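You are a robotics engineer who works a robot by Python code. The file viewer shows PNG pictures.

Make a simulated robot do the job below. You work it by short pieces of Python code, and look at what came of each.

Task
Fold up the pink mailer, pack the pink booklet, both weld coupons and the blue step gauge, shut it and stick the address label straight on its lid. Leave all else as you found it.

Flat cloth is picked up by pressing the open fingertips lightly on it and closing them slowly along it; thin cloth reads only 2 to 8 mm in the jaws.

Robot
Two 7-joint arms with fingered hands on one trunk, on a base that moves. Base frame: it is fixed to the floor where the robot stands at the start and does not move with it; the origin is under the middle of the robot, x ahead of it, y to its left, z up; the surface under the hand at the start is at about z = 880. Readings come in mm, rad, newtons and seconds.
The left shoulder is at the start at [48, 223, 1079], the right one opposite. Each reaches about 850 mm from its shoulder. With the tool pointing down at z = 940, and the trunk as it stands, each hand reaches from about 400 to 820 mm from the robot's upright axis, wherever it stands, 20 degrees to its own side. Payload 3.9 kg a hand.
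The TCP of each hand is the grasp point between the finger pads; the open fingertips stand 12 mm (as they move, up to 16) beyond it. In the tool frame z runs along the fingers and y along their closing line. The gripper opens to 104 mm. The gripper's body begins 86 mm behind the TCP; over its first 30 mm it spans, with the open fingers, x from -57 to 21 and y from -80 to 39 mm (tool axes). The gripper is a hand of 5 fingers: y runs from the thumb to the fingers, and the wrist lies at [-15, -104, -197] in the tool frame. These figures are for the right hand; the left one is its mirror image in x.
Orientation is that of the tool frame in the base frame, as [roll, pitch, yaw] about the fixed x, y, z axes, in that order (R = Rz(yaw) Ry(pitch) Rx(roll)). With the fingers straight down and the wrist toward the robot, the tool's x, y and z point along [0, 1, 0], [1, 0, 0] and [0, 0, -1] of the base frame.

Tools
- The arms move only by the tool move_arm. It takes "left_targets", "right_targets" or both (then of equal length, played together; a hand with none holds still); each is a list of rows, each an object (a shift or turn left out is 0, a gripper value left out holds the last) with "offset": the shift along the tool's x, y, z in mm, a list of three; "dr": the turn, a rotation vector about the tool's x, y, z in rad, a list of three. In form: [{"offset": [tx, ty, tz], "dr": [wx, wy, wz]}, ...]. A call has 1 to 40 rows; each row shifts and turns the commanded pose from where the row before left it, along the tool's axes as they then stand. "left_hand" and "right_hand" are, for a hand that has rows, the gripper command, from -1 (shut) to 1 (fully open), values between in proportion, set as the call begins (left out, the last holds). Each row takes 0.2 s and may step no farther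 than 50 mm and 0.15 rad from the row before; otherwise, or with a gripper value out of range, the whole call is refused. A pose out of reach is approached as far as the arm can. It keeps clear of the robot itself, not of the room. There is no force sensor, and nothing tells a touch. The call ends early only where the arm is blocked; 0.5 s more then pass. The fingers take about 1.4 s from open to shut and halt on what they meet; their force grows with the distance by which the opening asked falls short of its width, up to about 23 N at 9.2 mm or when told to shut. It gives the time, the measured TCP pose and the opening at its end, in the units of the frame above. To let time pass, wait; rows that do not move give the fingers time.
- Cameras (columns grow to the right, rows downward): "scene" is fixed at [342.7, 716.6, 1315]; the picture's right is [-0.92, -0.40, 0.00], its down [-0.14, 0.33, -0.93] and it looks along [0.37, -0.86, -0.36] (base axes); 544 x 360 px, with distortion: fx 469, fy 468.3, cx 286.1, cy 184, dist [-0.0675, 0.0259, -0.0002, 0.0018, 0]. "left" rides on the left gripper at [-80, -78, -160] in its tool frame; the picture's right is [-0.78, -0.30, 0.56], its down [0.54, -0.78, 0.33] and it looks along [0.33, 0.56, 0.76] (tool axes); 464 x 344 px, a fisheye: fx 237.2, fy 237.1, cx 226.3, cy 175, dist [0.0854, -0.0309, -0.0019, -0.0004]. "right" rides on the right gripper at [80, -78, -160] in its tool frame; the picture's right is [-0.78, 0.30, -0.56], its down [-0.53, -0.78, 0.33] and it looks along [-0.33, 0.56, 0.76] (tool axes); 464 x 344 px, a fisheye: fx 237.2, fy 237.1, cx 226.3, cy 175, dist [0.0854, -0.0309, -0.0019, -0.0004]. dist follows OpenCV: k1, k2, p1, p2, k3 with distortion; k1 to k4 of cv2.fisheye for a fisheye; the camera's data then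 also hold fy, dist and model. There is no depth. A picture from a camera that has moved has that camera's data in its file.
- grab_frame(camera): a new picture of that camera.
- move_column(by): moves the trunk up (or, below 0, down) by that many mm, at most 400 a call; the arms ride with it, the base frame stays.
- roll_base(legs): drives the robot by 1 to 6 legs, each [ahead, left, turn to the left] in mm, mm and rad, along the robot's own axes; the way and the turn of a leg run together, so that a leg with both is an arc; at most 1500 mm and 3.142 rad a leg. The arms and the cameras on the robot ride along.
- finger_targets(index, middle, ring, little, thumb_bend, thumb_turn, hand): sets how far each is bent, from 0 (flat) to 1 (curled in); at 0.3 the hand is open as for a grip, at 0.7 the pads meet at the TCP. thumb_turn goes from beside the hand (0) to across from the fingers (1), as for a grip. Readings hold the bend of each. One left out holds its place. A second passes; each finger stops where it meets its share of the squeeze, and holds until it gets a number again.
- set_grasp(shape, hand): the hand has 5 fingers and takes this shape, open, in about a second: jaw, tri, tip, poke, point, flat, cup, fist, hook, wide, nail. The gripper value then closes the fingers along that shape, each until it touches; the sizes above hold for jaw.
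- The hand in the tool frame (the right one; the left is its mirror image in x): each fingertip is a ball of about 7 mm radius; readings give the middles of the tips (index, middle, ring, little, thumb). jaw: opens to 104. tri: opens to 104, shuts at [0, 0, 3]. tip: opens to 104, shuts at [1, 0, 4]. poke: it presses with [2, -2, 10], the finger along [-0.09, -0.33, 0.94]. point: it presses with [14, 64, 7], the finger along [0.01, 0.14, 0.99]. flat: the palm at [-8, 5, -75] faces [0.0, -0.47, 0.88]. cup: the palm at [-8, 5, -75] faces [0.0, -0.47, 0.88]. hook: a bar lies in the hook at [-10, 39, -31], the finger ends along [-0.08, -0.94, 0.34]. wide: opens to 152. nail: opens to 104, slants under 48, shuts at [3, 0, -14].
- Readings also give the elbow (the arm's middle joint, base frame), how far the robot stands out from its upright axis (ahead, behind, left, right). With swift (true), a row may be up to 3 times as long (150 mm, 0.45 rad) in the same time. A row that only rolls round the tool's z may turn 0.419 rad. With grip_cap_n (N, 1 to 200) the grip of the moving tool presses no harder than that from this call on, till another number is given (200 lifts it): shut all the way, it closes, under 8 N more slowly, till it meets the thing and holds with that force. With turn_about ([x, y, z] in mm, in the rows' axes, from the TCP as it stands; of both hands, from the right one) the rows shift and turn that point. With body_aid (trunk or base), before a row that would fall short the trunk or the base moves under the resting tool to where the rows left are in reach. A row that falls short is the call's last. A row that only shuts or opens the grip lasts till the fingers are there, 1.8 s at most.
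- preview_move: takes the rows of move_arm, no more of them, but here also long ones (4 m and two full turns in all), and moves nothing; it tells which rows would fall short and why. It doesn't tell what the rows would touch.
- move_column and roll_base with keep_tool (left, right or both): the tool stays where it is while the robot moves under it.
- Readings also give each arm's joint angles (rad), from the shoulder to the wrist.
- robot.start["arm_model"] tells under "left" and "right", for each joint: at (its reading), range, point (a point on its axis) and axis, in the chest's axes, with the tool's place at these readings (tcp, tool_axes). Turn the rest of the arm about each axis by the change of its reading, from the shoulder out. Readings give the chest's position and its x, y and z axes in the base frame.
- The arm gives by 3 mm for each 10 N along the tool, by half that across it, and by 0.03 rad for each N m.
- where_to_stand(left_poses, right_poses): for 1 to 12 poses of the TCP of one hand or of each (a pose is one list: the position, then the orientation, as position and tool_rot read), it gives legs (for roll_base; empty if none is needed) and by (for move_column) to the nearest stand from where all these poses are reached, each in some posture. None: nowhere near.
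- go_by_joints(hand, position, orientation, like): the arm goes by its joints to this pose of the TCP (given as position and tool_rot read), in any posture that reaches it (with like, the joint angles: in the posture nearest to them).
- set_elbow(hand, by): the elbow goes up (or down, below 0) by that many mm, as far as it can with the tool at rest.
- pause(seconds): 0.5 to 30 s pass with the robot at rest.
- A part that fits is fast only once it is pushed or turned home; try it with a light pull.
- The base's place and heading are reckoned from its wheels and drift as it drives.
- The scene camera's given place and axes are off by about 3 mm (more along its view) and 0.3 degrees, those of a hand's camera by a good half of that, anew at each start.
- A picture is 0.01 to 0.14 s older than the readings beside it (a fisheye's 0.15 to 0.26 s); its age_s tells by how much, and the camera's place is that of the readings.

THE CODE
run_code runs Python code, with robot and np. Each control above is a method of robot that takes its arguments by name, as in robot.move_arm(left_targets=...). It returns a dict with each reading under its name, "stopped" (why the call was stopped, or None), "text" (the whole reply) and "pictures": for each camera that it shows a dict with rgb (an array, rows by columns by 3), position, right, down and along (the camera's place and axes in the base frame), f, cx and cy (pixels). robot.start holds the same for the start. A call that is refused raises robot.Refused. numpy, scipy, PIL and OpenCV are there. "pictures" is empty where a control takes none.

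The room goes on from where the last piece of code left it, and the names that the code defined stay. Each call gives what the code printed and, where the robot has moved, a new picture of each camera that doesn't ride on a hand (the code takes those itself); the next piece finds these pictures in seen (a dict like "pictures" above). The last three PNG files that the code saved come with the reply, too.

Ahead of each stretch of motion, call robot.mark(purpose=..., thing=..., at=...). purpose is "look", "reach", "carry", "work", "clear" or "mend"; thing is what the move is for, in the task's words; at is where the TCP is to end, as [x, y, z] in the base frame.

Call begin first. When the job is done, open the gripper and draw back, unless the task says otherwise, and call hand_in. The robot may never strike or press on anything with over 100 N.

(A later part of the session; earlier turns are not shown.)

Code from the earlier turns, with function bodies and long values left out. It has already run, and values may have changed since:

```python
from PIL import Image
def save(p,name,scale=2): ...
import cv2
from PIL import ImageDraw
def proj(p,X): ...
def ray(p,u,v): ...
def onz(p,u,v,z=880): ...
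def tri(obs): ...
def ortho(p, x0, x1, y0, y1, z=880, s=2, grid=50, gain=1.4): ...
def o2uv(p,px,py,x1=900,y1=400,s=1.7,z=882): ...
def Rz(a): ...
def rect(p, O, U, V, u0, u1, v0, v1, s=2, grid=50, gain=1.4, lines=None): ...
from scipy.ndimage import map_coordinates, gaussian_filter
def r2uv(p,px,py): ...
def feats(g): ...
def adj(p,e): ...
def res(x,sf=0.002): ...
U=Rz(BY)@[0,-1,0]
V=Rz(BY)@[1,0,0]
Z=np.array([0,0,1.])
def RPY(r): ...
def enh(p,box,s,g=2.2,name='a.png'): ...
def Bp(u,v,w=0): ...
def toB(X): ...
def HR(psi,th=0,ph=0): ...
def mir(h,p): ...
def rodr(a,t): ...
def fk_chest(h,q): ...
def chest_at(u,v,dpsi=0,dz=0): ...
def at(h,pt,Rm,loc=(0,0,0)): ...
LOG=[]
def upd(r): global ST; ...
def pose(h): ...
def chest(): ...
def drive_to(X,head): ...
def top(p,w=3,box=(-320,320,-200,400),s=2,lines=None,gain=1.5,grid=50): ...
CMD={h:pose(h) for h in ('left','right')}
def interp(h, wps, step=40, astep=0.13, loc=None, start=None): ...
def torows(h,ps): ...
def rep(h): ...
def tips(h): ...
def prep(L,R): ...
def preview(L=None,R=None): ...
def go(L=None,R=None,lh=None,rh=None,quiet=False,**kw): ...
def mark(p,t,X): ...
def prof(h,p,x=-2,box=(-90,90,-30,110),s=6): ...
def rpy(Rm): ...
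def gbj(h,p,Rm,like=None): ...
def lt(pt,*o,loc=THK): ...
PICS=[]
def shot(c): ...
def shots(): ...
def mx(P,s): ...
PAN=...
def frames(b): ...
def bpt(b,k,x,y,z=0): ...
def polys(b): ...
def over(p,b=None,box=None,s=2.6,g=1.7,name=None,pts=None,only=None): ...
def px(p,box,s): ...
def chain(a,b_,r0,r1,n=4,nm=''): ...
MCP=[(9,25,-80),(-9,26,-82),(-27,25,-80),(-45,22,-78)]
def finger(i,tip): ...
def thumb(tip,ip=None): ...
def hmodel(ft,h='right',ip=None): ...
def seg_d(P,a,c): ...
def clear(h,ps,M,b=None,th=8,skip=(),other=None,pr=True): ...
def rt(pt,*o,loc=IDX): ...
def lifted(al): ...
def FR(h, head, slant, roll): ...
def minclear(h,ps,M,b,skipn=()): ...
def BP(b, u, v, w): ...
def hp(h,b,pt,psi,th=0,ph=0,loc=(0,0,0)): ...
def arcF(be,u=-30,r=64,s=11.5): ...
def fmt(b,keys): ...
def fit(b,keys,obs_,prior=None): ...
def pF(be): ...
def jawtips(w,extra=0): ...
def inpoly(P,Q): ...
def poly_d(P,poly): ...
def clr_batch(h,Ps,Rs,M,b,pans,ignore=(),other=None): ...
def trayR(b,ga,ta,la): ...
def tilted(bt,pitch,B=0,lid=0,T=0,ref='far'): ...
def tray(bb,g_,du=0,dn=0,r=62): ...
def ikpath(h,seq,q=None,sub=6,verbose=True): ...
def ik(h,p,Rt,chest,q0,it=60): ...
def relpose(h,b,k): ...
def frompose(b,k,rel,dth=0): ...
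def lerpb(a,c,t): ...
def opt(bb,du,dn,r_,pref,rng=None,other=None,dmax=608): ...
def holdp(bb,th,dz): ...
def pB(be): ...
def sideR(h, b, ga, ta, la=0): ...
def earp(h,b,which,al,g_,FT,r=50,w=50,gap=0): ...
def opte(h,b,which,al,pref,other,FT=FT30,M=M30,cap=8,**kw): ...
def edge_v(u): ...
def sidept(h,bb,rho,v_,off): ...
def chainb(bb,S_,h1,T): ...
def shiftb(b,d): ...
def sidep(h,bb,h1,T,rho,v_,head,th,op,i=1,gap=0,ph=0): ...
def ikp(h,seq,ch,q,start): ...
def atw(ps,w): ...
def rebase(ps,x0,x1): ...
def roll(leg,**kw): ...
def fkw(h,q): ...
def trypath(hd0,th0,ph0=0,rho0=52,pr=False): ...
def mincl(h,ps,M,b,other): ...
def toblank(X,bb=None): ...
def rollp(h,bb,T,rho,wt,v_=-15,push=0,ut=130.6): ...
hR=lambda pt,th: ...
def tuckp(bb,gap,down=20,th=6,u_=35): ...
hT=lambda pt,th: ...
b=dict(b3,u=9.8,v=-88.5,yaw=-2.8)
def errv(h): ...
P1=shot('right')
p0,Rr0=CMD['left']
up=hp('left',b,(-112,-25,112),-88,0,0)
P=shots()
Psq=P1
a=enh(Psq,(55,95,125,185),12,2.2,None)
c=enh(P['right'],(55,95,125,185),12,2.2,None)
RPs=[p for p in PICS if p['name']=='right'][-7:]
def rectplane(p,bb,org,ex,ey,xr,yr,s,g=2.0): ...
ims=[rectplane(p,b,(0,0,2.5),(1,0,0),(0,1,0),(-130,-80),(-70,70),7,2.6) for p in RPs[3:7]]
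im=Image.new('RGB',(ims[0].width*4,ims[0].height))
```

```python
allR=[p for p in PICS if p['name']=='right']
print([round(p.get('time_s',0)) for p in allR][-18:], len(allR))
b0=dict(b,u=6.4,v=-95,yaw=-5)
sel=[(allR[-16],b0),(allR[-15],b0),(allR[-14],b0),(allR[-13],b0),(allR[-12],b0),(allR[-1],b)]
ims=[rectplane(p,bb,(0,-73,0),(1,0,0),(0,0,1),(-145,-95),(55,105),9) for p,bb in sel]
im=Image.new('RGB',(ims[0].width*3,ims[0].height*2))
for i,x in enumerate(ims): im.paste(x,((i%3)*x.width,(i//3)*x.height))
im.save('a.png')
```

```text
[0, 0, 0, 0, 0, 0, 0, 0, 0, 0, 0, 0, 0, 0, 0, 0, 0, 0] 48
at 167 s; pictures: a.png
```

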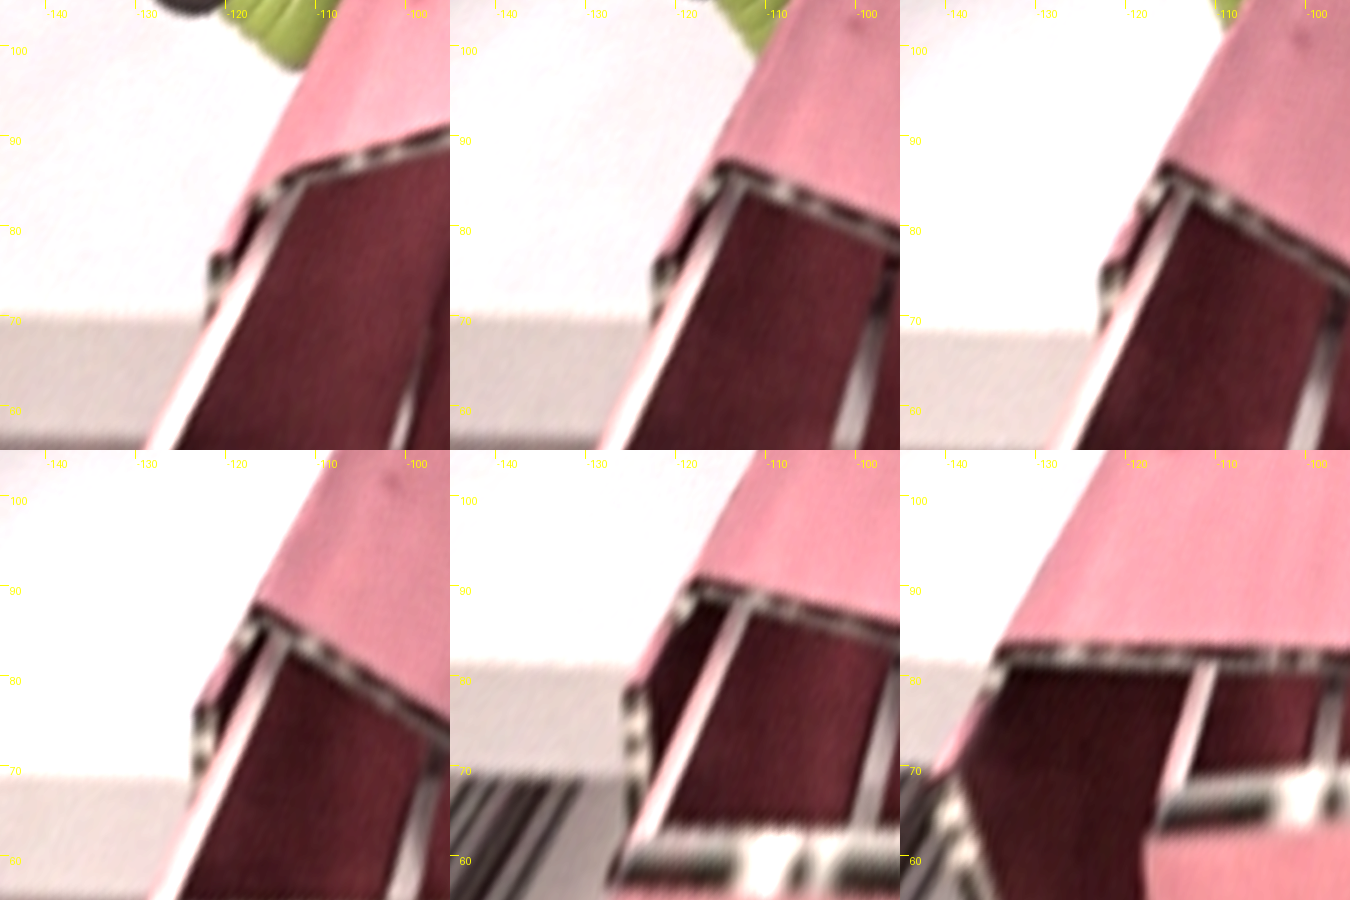

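```python
print(MCP)
def hookgeo(th):
    # wall frame: x inward, z up; outer face at x=0, inner face at x=9.5; apex at (7,84.5) radius 1.5
    t=np.radians(th); ey=np.array([np.cos(t),np.sin(t)]); ez=np.array([np.sin(t),-np.cos(t)])
    op=(9.5+11)/np.cos(t)-15+3.5
    nm,S_=hmodel(jawtips(op)); X=S_[:,1:2]*ey+S_[:,2:3]*ez
    it=nm.index('tt'); X[:,0]-=X[it,0]+6.5
    for w in np.arange(60,-5,-.5):
        d=np.hypot(X[:,0]-7,X[:,1]+w-84.5)-S_[:,3]-1.5; i=d.argmin()
        if d[i]<0: break
    n=np.array([X[i,0]-7,X[i,1]+w-84.5]); n/=np.linalg.norm(n)
    return round(op),w,nm[i],n.round(2),'thumb w',round(X[it,1]+w),'mid w',round(X[nm.index('t1'),1]+w),'tcp x',round(-(S_[it,1]*ey+S_[it,2]*ez)[0]-6.5,1)
for th in (0,10,15,20,25,30,35,40): print(th,hookgeo(th))
im=enh(allR[-8],(0,0,300,200),4.4,1.6,'a.png')
enh([p for p in PICS if p['name']=='left'][-3],(120,20,300,140),7,2.2,'b.png')
```

```text
[(9, 25, -80), (-9, 26, -82), (-27, 25, -80), (-45, 22, -78)]
0 (9, np.float64(5.5), 'palm', array([-0.23,  0.97]), 'thumb w', 2, 'mid w', 1, 'tcp x', np.float64(6.0))
10 (9, np.float64(12.0), 'f3', array([0.62, 0.79]), 'thumb w', 6, 'mid w', 9, 'tcp x', np.float64(5.3))
15 (10, np.float64(23.0), 'f3', array([0.48, 0.88]), 'thumb w', 16, 'mid w', 21, 'tcp x', np.float64(4.9))
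20 (10, np.float64(60.0), 'f3', array([1.  , 0.04]), 'thumb w', 52, 'mid w', 59, 'tcp x', np.float64(4.5))
25 (11, np.float64(60.0), 'f3', array([0.98, 0.21]), 'thumb w', 51, 'mid w', 61, 'tcp x', np.float64(4.1))
30 (12, np.float64(60.0), 'f3', array([0.86, 0.5 ]), 'thumb w', 49, 'mid w', 62, 'tcp x', np.float64(3.6))
35 (14, np.float64(60.0), 'f3', array([0.43, 0.9 ]), 'thumb w', 48, 'mid w', 64, 'tcp x', np.float64(3.2))
40 (15, np.float64(60.0), 'f3', array([-0.22,  0.98]), 'thumb w', 47, 'mid w', 65, 'tcp x', np.float64(2.7))
at 167 s; pictures: a.png, b.png
```

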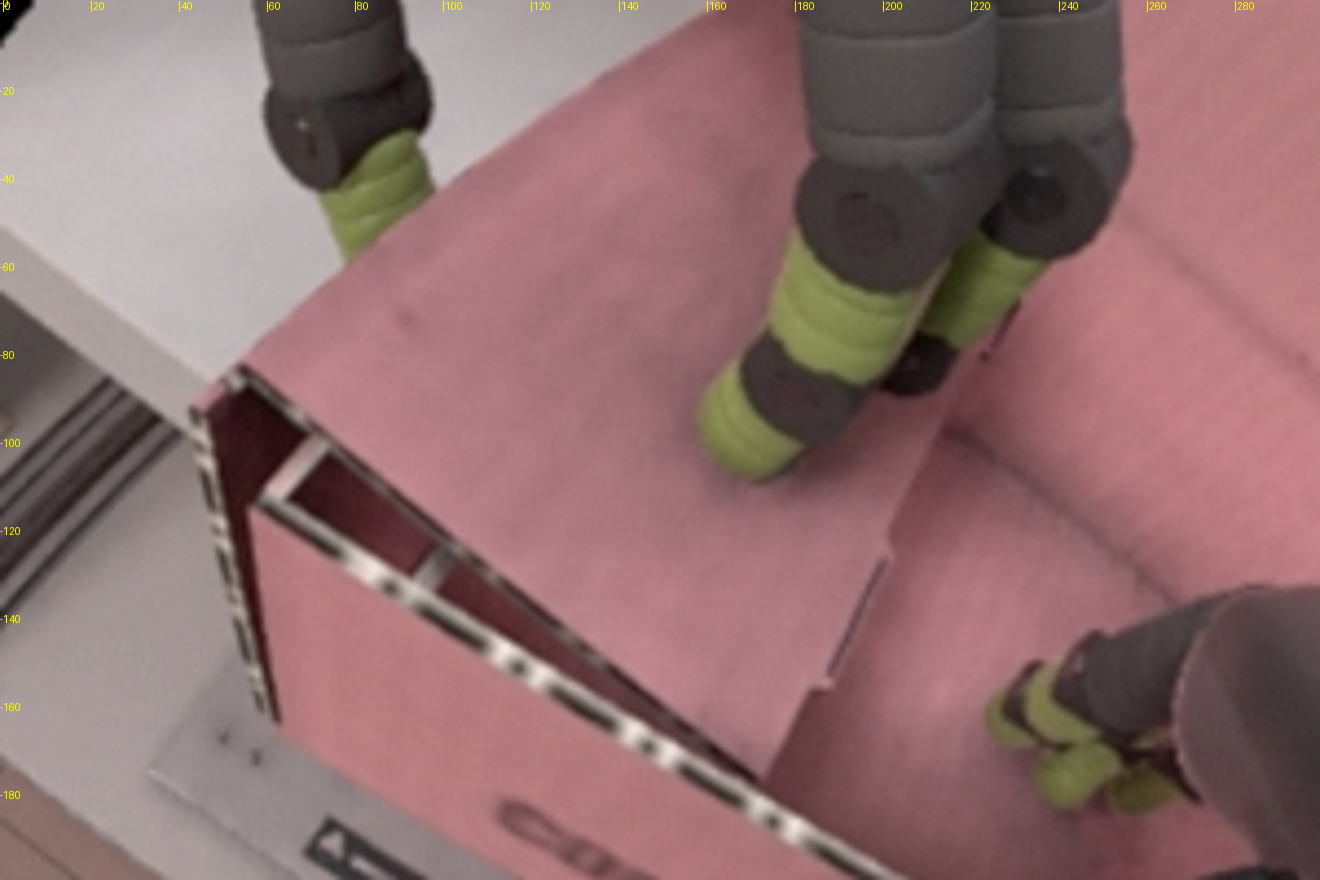

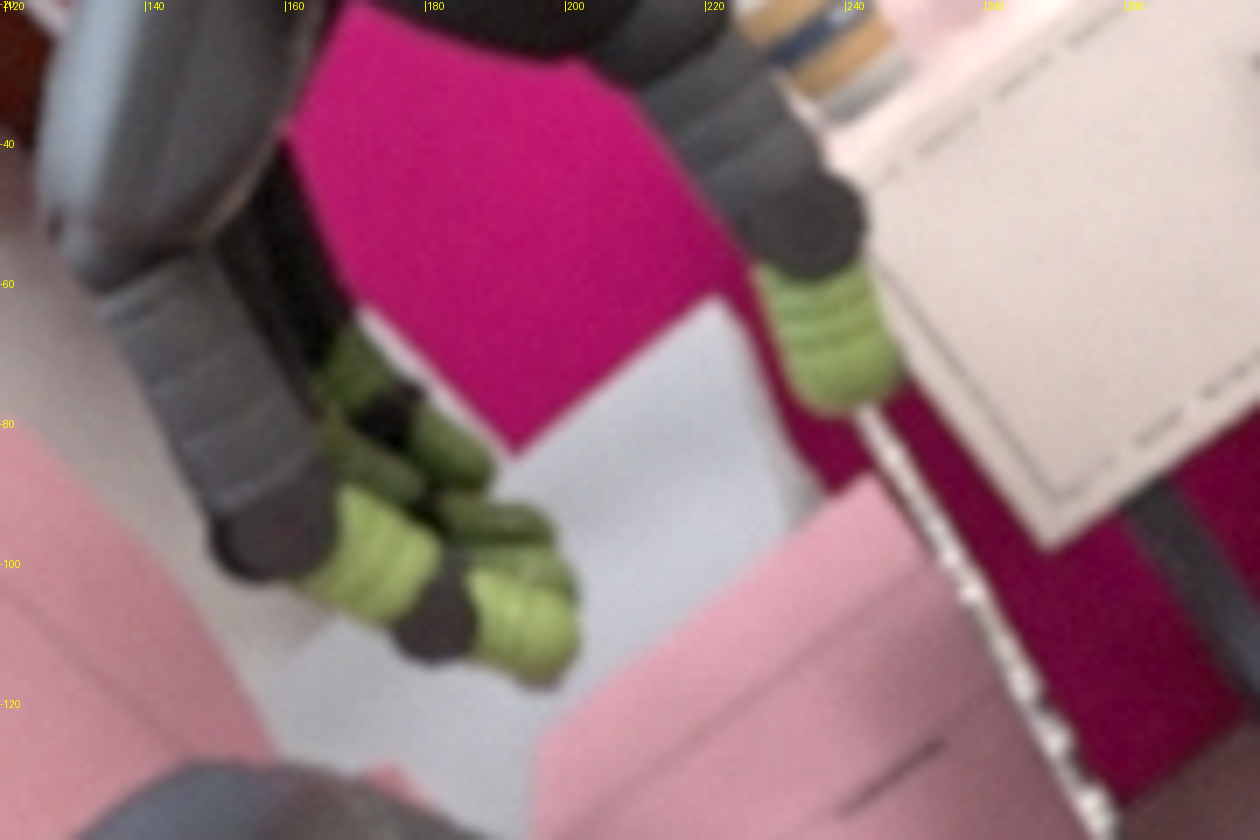

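```python
def log_at(cam,p):
    # readings taken with that picture
    best=min(LOG,key=lambda s_: np.linalg.norm(np.array(s_[cam+'_position'])+RPY(s_[cam+'_tool_rot'])@mir(cam,[80,-78,-160])-p['position'])+ (0 if s_.get('pictures') is None else 0))
    return best
def toolplane(p,h,st,x0,yr,zr,s,g=1.8):
    p0,Rm=np.array(st[h+'_position']),RPY(st[h+'_tool_rot'])
    ys=np.arange(yr[0],yr[1],1/s); zs=np.arange(zr[0],zr[1],1/s); Yg,Zg=np.meshgrid(ys,zs)
    L=np.stack([np.full_like(Yg,x0*(1 if h=='right' else -1)),Yg,Zg],-1)
    uv=proj(p,L.reshape(-1,3)@Rm.T+p0).reshape(*Yg.shape,2).astype(np.float32)
    im=Image.fromarray(np.clip(cv2.remap(p['rgb'],uv[...,0],uv[...,1],cv2.INTER_CUBIC)*g,0,255).astype(np.uint8)); d=ImageDraw.Draw(im)
    for y in range(yr[0],yr[1],20):
        d.text(((y-yr[0])*s,0),str(y),fill=(255,255,0))
        for z in range(zr[0],zr[1],20):
            c=((y-yr[0])*s,(z-zr[0])*s); d.line([c[0]-3,c[1],c[0]+3,c[1]],fill=(0,255,255)); d.line([c[0],c[1]-3,c[0],c[1]+3],fill=(0,255,255))
    for z in range(zr[0],zr[1],20): d.text((0,(z-zr[0])*s),str(z),fill=(255,255,0))
    return im
stsq=[s_ for s_ in LOG if abs(s_['left_width']-11.4)<0.3][-1]
st46=[s_ for s_ in LOG if abs(s_['right_width']-45.7)<0.3 and abs(toB(s_['right_position'])[2]-123.6)<1][-1]
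pl46=[p for p in PICS if p['name']=='left'][-3]
a=toolplane(Psq,'left',stsq,7,(-80,80),(-120,20),4.4); c=toolplane(pl46,'right',st46,7,(-80,80),(-120,20),4.4)
im=Image.new('RGB',(a.width*2,a.height)); im.paste(a,(0,0)); im.paste(c,(a.width,0)); im.save('a.png')
print(stsq['left_fingertips'],stsq['left_bend'])
```

```text
[[-6.7, 9.5, 3.0], [11.1, 10.3, 2.3], [26.9, 9.2, 0.1], [42.9, 10.6, -11.6], [0.4, -9.8, 1.0]] [0.7, 0.7, 0.69, 0.69, 0.66, 1.0]
at 167 s; pictures: a.png
```

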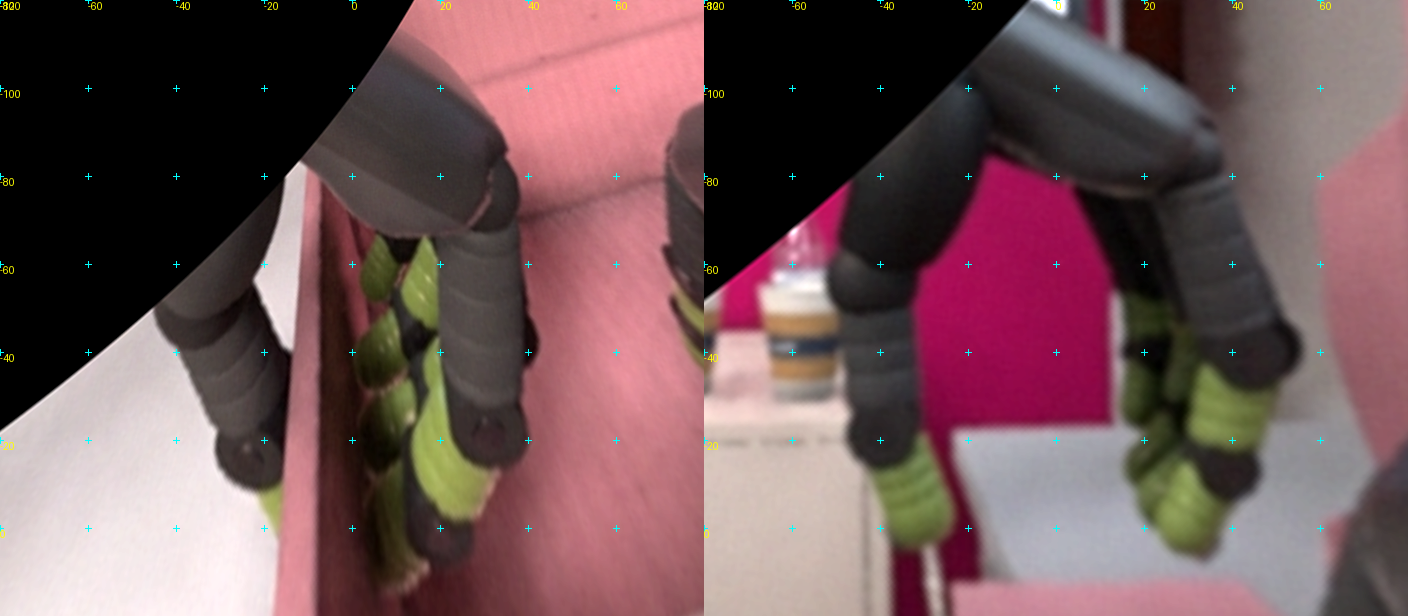

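```python
def crease_pts(p,X0,X1,n=14,hw=7):
    out=[]; g=cv2.GaussianBlur(p['rgb'].astype(np.float32).sum(2),(0,0),0.8)
    for t in np.linspace(0,1,n):
        X=X0+(X1-X0)*t; a=proj(p,X)[0]; c=proj(p,X+(X1-X0)*0.01)[0]; d=(c-a)/np.linalg.norm(c-a); nn=np.array([-d[1],d[0]])
        ss=np.arange(-hw,hw+.1,.25); prof_=np.mean([map_coordinates(g,[(a+k*d)[1]+ss*nn[1],(a+k*d)[0]+ss*nn[0]],order=1) for k in range(-4,5)],0)
        pf=prof_-np.linspace(prof_[0],prof_[-1],len(ss)); out.append(a+ss[pf.argmin()]*nn)
    return np.array(out)
from scipy.ndimage import map_coordinates
pr=P['right']
for nm_,(k,y,w_) in dict(floor=('base',78.6,2.5),lidc=('B',157.6,81.3)).items():
    pts=crease_pts(pr,bpt(b,k,-30,y),bpt(b,k,45,y),8)
    print(nm_,[toblank(toB(onz(pr,*q_,880+w_)))[0][:2].round(1).tolist() for q_ in pts])
over(pr,b,(150,0,464,220),4,1.5,'a.png',only=['base','B','lid','dR','eBR','T'])
over(P['scene'],b,(380,50,500,200),8,1.5,'b.png',only=['base','B','lid','dR','eBR','T'])
over(P['left'],b,(0,0,220,200),5,1.8,'c.png',only=['base','B','lid','dR','eBR','T'])
```

```text
floor [[-29.1, 85.3], [-18.0, 86.3], [-7.0, 86.4], [3.9, 86.5], [15.0, 87.0], [26.2, 87.6], [37.5, 88.8], [48.1, 87.4]]
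lidc [[-30.1, 79.2], [-19.2, 80.3], [-8.3, 80.9], [3.4, 83.9], [13.9, 82.7], [25.3, 84.0], [36.2, 84.1], [47.4, 84.8]]
at 167 s; pictures: a.png, b.png, c.png
```

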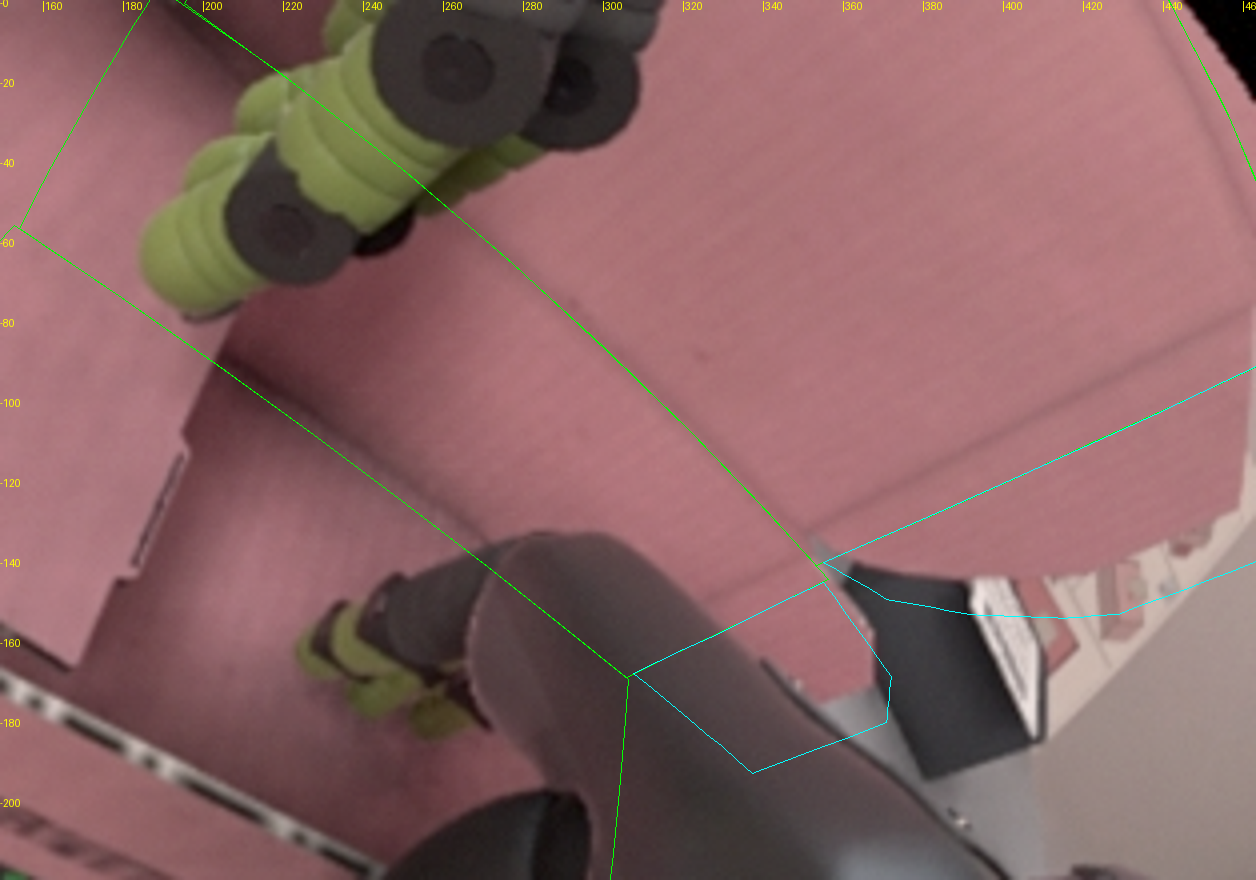

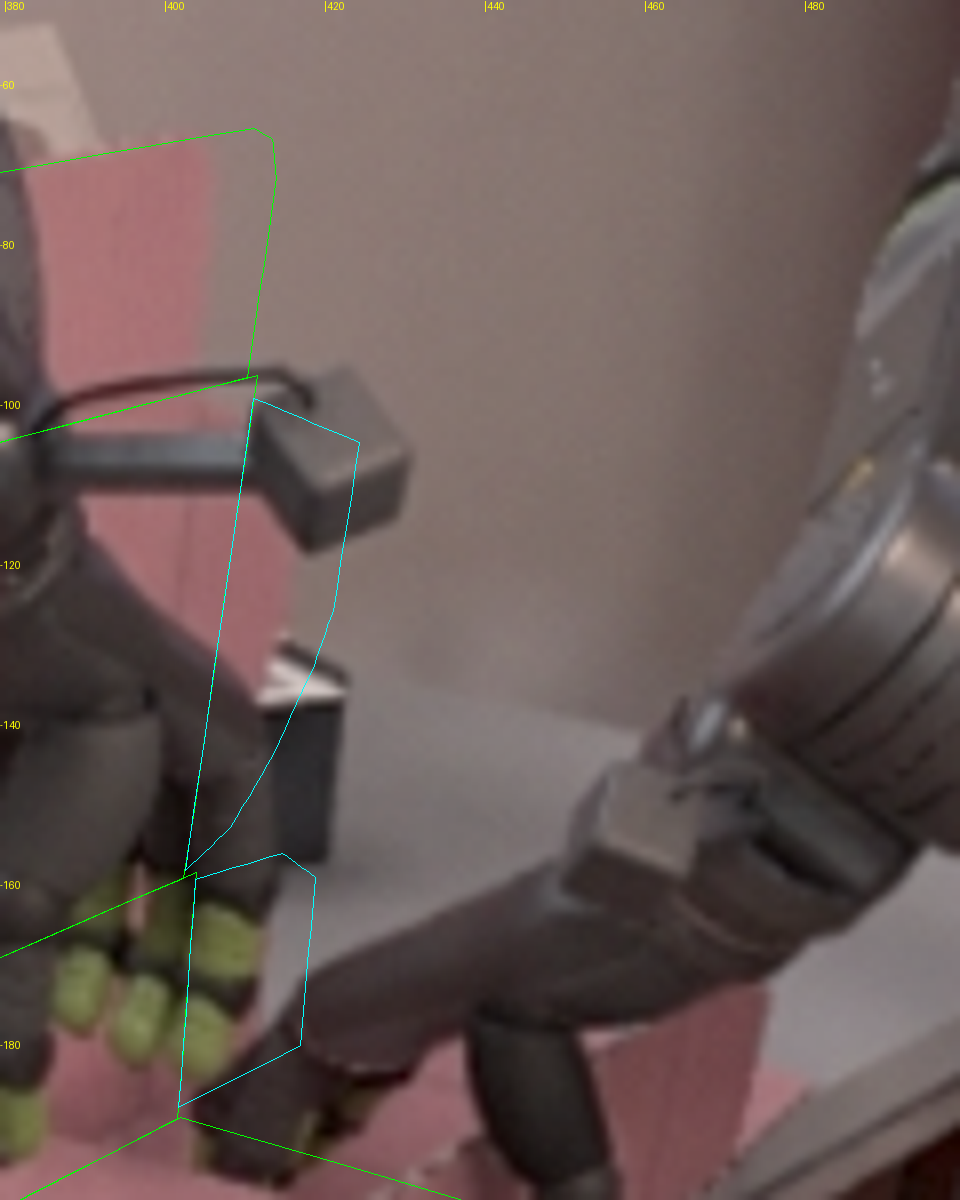

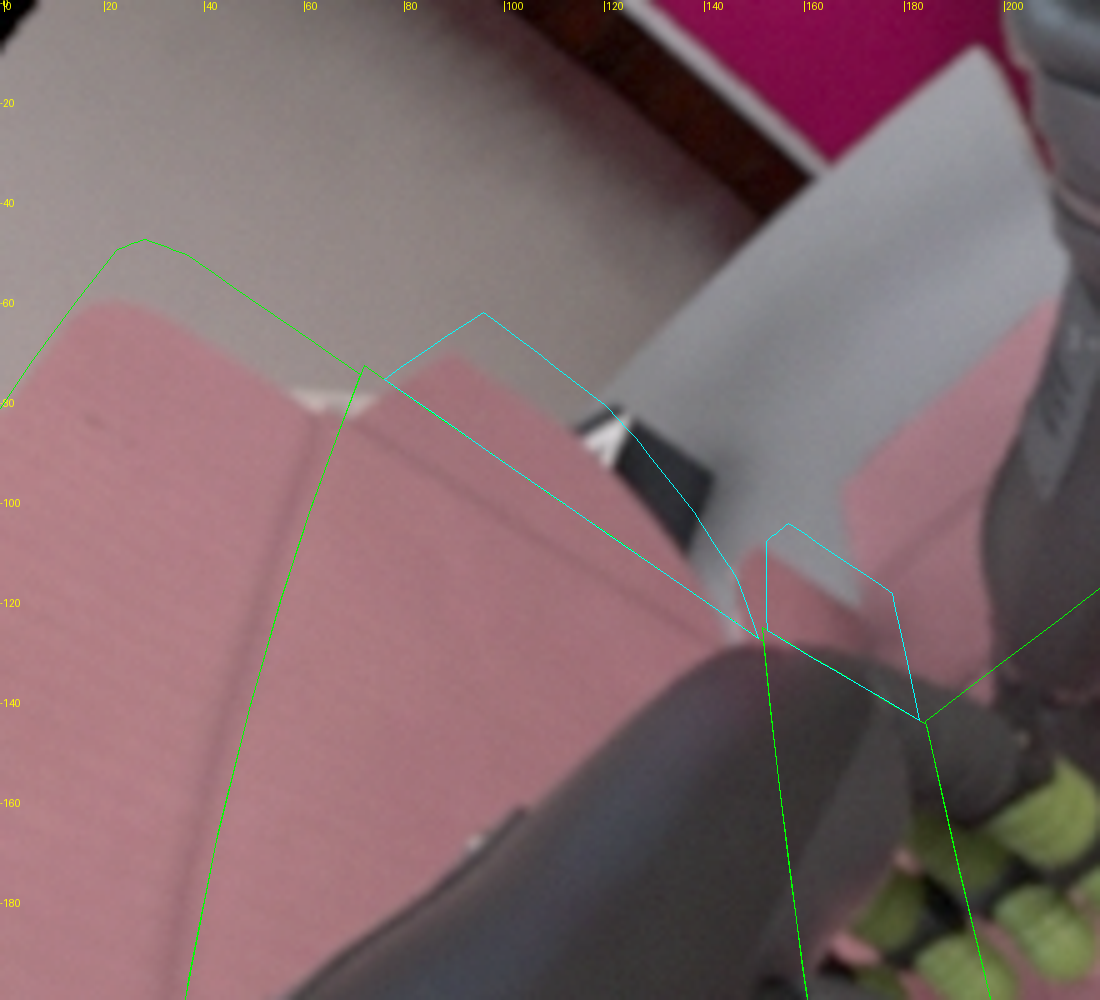

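```python
fr=px(P['right'],(150,0,464,220),4); fr2=px(P['right'],(20,0,240,200),5); fl=px(P['left'],(0,0,220,200),5); fl2=px(P['left'],(120,100,380,344),4.5)
obs=[fr('dR',111,160,812,534),fr('eBR',192,82.1,822,702),fr2('F',-118,-155.1,236,624),fr2('base',-119.5,-78.6,240,868),
     fl('dR',179,280,452,354),fl('eBR',192,82.1,862,604),fl('iR',282,73,842,478),fl2('F',-118,-155.1,815,436),fl2('base',-119.5,-78.6,888,520),fl2('oL',-198,79,262,860)]
b3=fit(dict(b,oL=73,sL=43,iL=65,yaw=0),['u','v','yaw','F','B','lid','oL'],obs)
over(pr,b3,None,2.7,1.5,'a.png'); over(P['left'],b3,None,2.7,1.8,'c.png'); over(P['scene'],b3,(275,40,515,280),4.4,1.5,'b.png')
for nm_,(k,y,w_) in dict(floor=('base',78.6,2.5),lidc=('B',157.6,81.3)).items():
    pts=crease_pts(pr,bpt(b3,k,-30,y),bpt(b3,k,45,y),8)
    print(nm_,[toblank(toB(onz(pr,*q_,880+w_)),b3)[0][:2].round(1).tolist() for q_ in pts])
```

```text
{'u': 14.2, 'v': -78.9, 'yaw': -0.3, 'F': 85.7, 'B': 89.7, 'lid': 2.7, 'oL': 73.1} res [[2.1, -0.6], [-17.2, 8.3], [1.7, 0.5], [2.7, -0.0], [-0.3, -0.3], [-0.1, 2.8], [1.1, 3.4], [1.1, -0.0], [0.6, 2.2], [-0.1, 0.1]]
floor [[-30.1, 77.7], [-19.5, 77.7], [-8.8, 77.6], [1.9, 77.6], [12.6, 77.6], [23.3, 77.6], [34.1, 78.1], [44.3, 76.6]]
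lidc [[-32.1, 69.3], [-21.3, 71.3], [-10.8, 71.8], [0.4, 74.0], [10.7, 73.3], [21.1, 73.2], [31.5, 73.1], [41.9, 73.0]]
at 167 s; pictures: a.png, c.png, b.png
```

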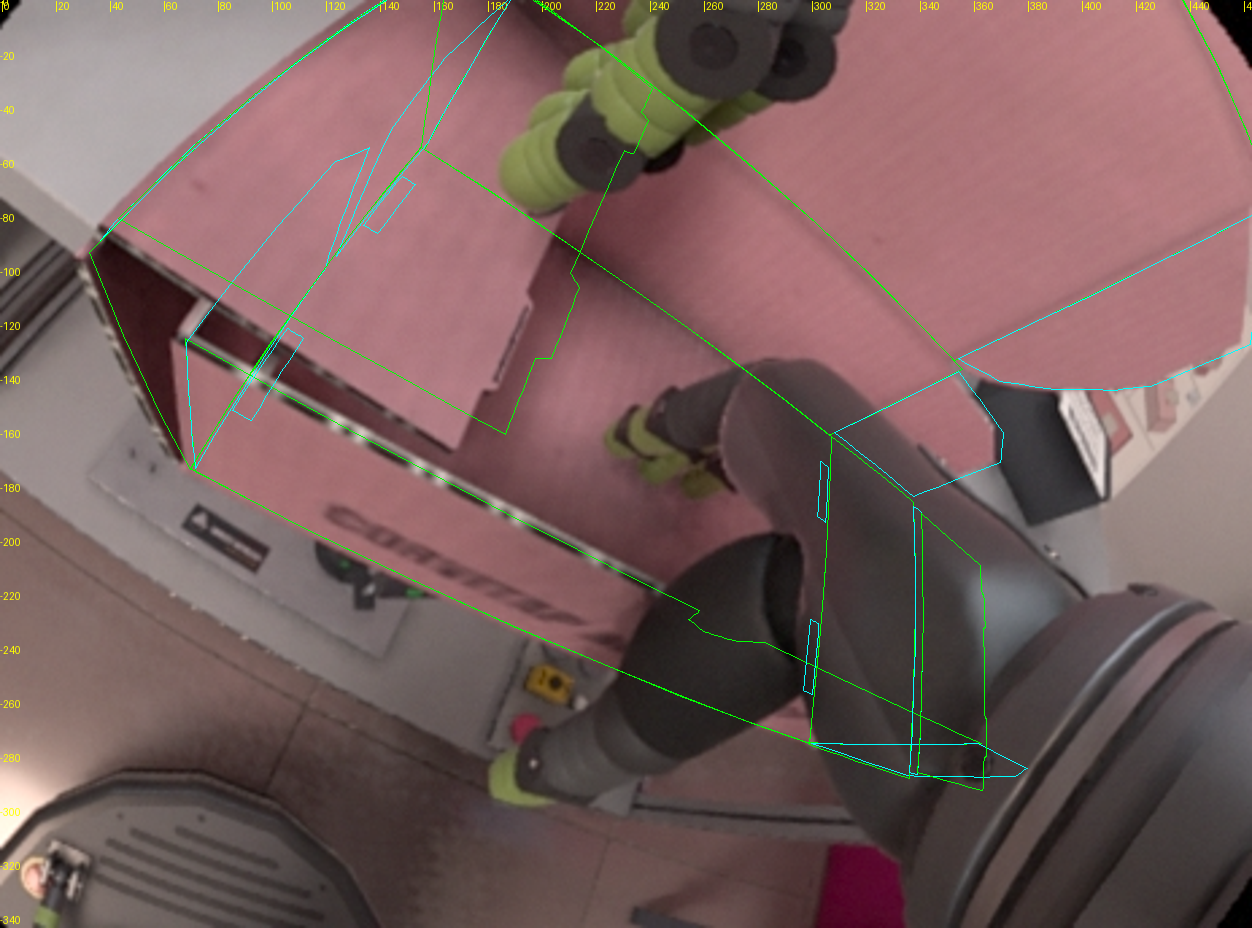

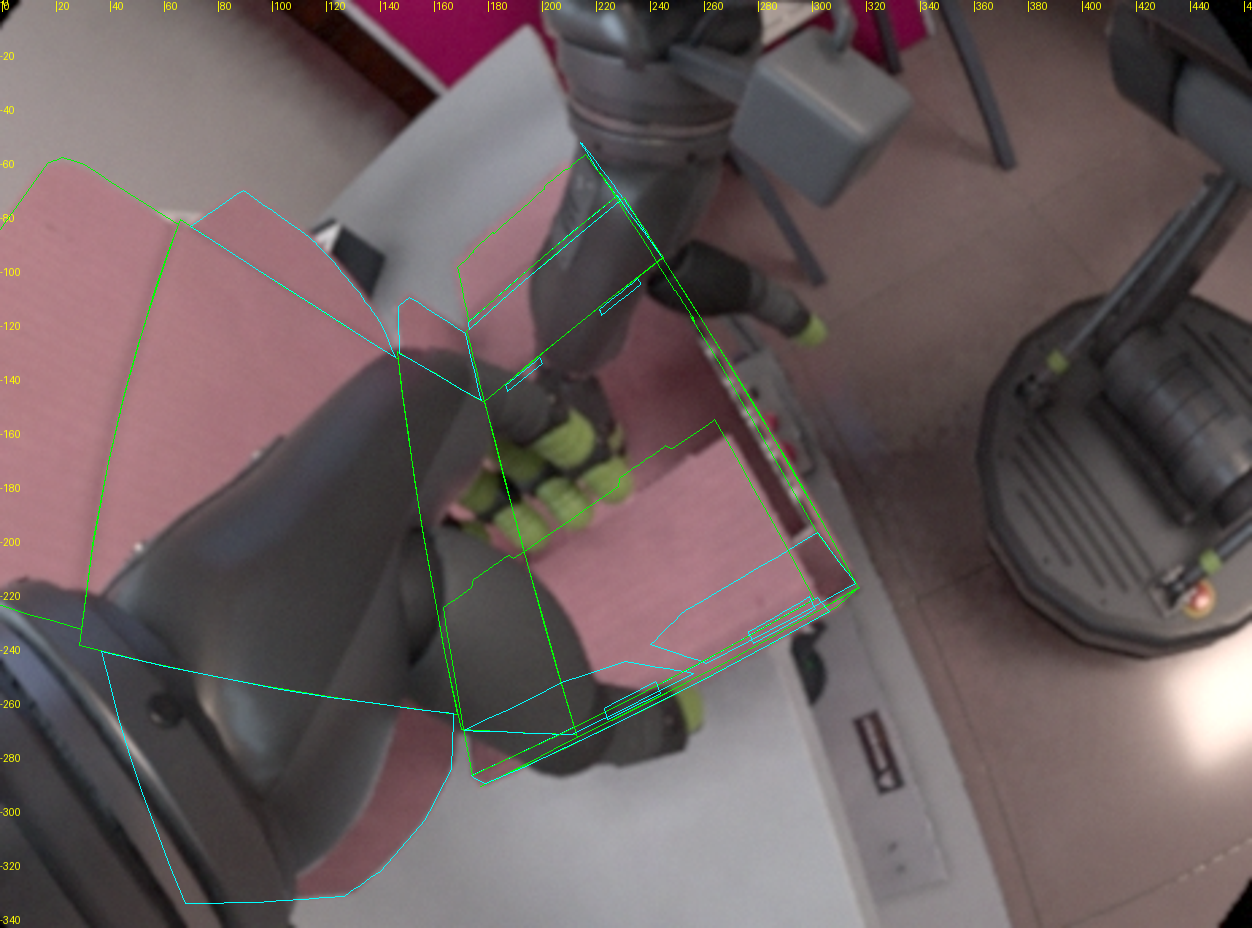

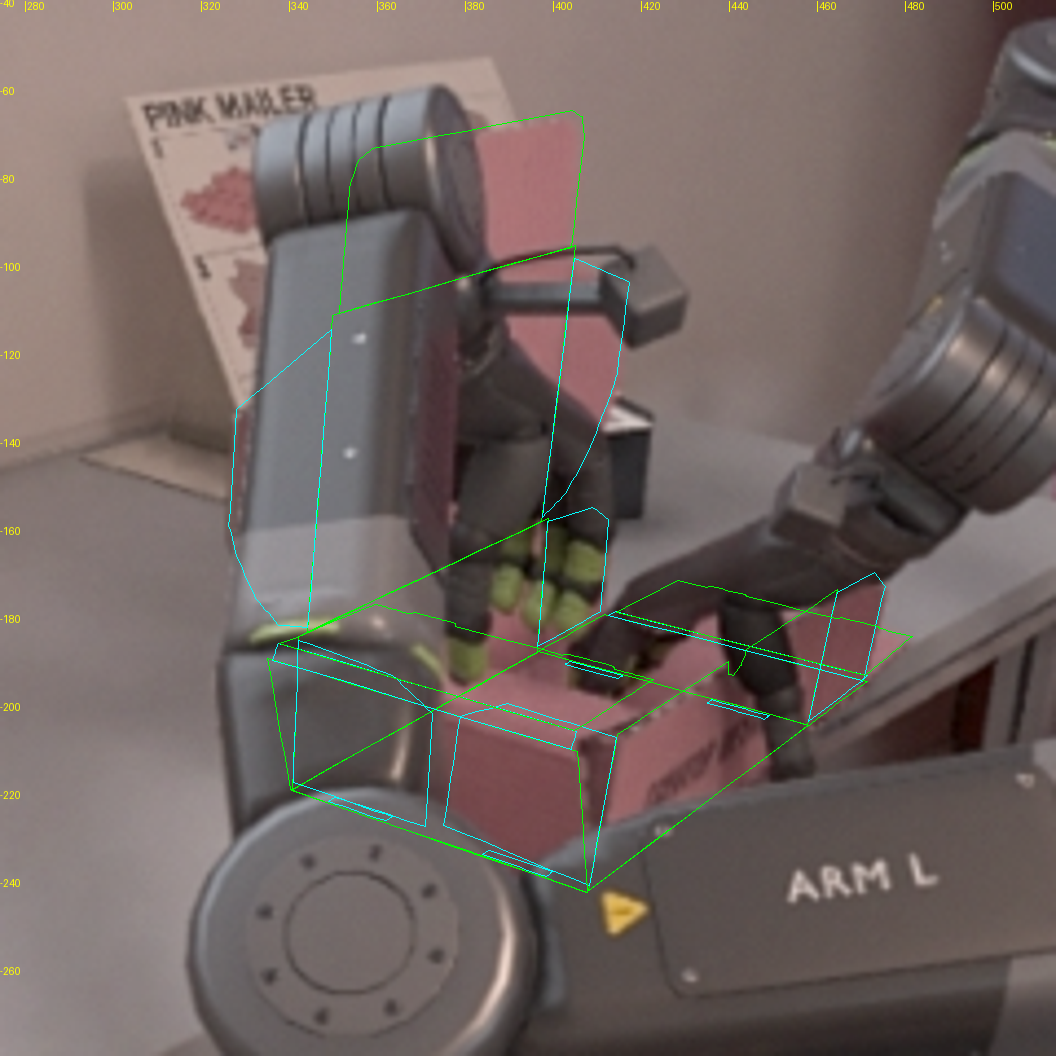

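```python
b=dict(b3,u=13.2,v=-79.3,sL=43,iL=68)
def rectpan(p,bb,k,xr,yr,s,g=1.8,z=-1.3):
    Rm,t=frames(bb)[k]
    xs=np.arange(xr[0],xr[1],1/s); ys=np.arange(yr[1],yr[0],-1/s); Xg,Yg=np.meshgrid(xs,ys)
    L=np.stack([Xg,Yg,np.full_like(Xg,z)],-1)
    uv=proj(p,L.reshape(-1,3)@Rm.T+t).reshape(*Xg.shape,2).astype(np.float32)
    im=Image.fromarray(np.clip(cv2.remap(p['rgb'],uv[...,0],uv[...,1],cv2.INTER_CUBIC)*float(g),0,255).astype(np.uint8)); d=ImageDraw.Draw(im)
    pl=[((x-xr[0])*s,(yr[1]-y)*s) for x,y in PAN[k][2]]; d.line(pl+pl[:1],fill=(0,255,0))
    for x in range(int(np.ceil(xr[0]/20))*20,int(xr[1]),20): d.text(((x-xr[0])*s,0),str(x),fill=(255,255,0))
    for y in range(int(np.ceil(yr[0]/20))*20,int(yr[1]),20): d.text((0,(yr[1]-y)*s),str(y),fill=(255,255,0))
    return im
print(len(PICS),[(i,p['name']) for i,p in enumerate(PICS)][:40])
cand=[p for p in PICS[:40] if p['name'] in('left','right')]
th=[Image.fromarray(p['rgb']).resize((309,229)) for p in cand[:20]]
im=Image.new('RGB',(309*5,229*4))
for i,x in enumerate(th): im.paste(x,((i%5)*309,(i//5)*229))
im.save('a.png')
```

```text
128 [(0, 'scene'), (1, 'left'), (2, 'right'), (3, 'right'), (4, 'left'), (5, 'scene'), (6, 'left'), (7, 'right'), (8, 'right'), (9, 'scene'), (10, 'left'), (11, 'right'), (12, 'scene'), (13, 'left'), (14, 'right'), (15, 'scene'), (16, 'left'), (17, 'right'), (18, 'scene'), (19, 'left'), (20, 'right'), (21, 'scene'), (22, 'left'), (23, 'right'), (24, 'scene'), (25, 'left'), (26, 'right'), (27, 'scene'), (28, 'left'), (29, 'right'), (30, 'scene'), (31, 'left'), (32, 'right'), (33, 'scene'), (34, 'left'), (35, 'right'), (36, 'scene'), (37, 'left'), (38, 'right'), (39, 'scene')]
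at 167 s; pictures: a.png
```

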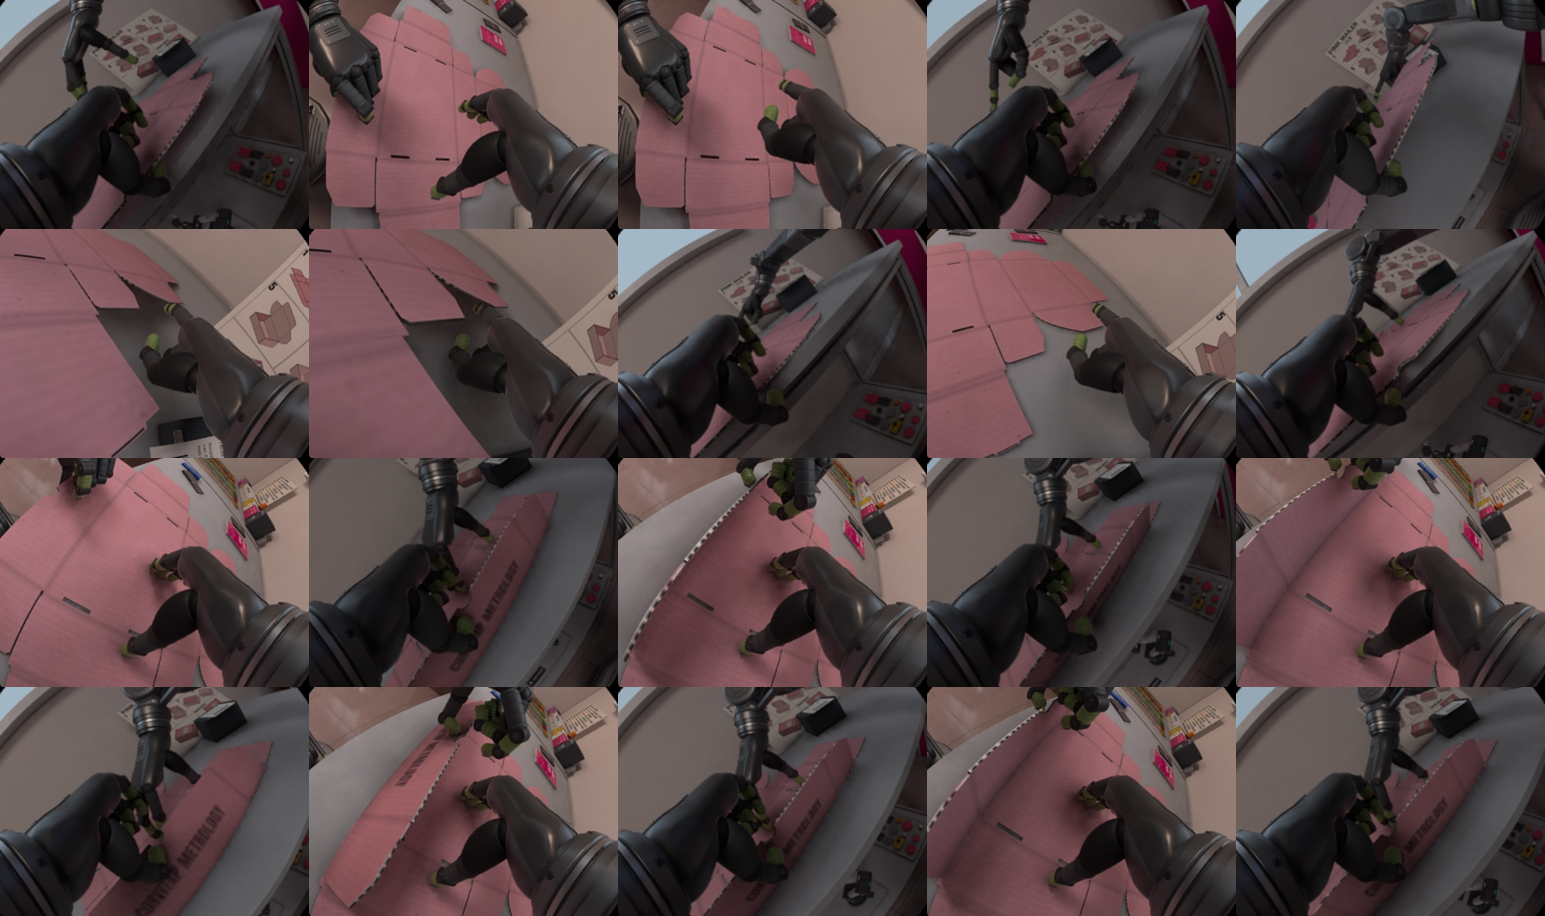

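```python
p=PICS[2]; 
a=rect(p,Bp(0,0,2.6),U,V,60,320,-200,60,s=4,grid=20,gain=1.6); a.save('a.png')
p=PICS[14]
a=rect(p,Bp(0,0,2.6),U,V,40,320,-80,200,s=3.8,grid=20,gain=1.6); a.save('b.png')
a=enh(PICS[7],(330,60,464,260),4.5,1.5,None); c=enh(PICS[8],(330,60,464,260),4.5,1.5,None)
im=Image.new('RGB',(a.width*2,a.height)); im.paste(a,(0,0)); im.paste(c,(a.width,0)); im.save('c.png')
```

```text
at 167 s; pictures: a.png, b.png, c.png
```

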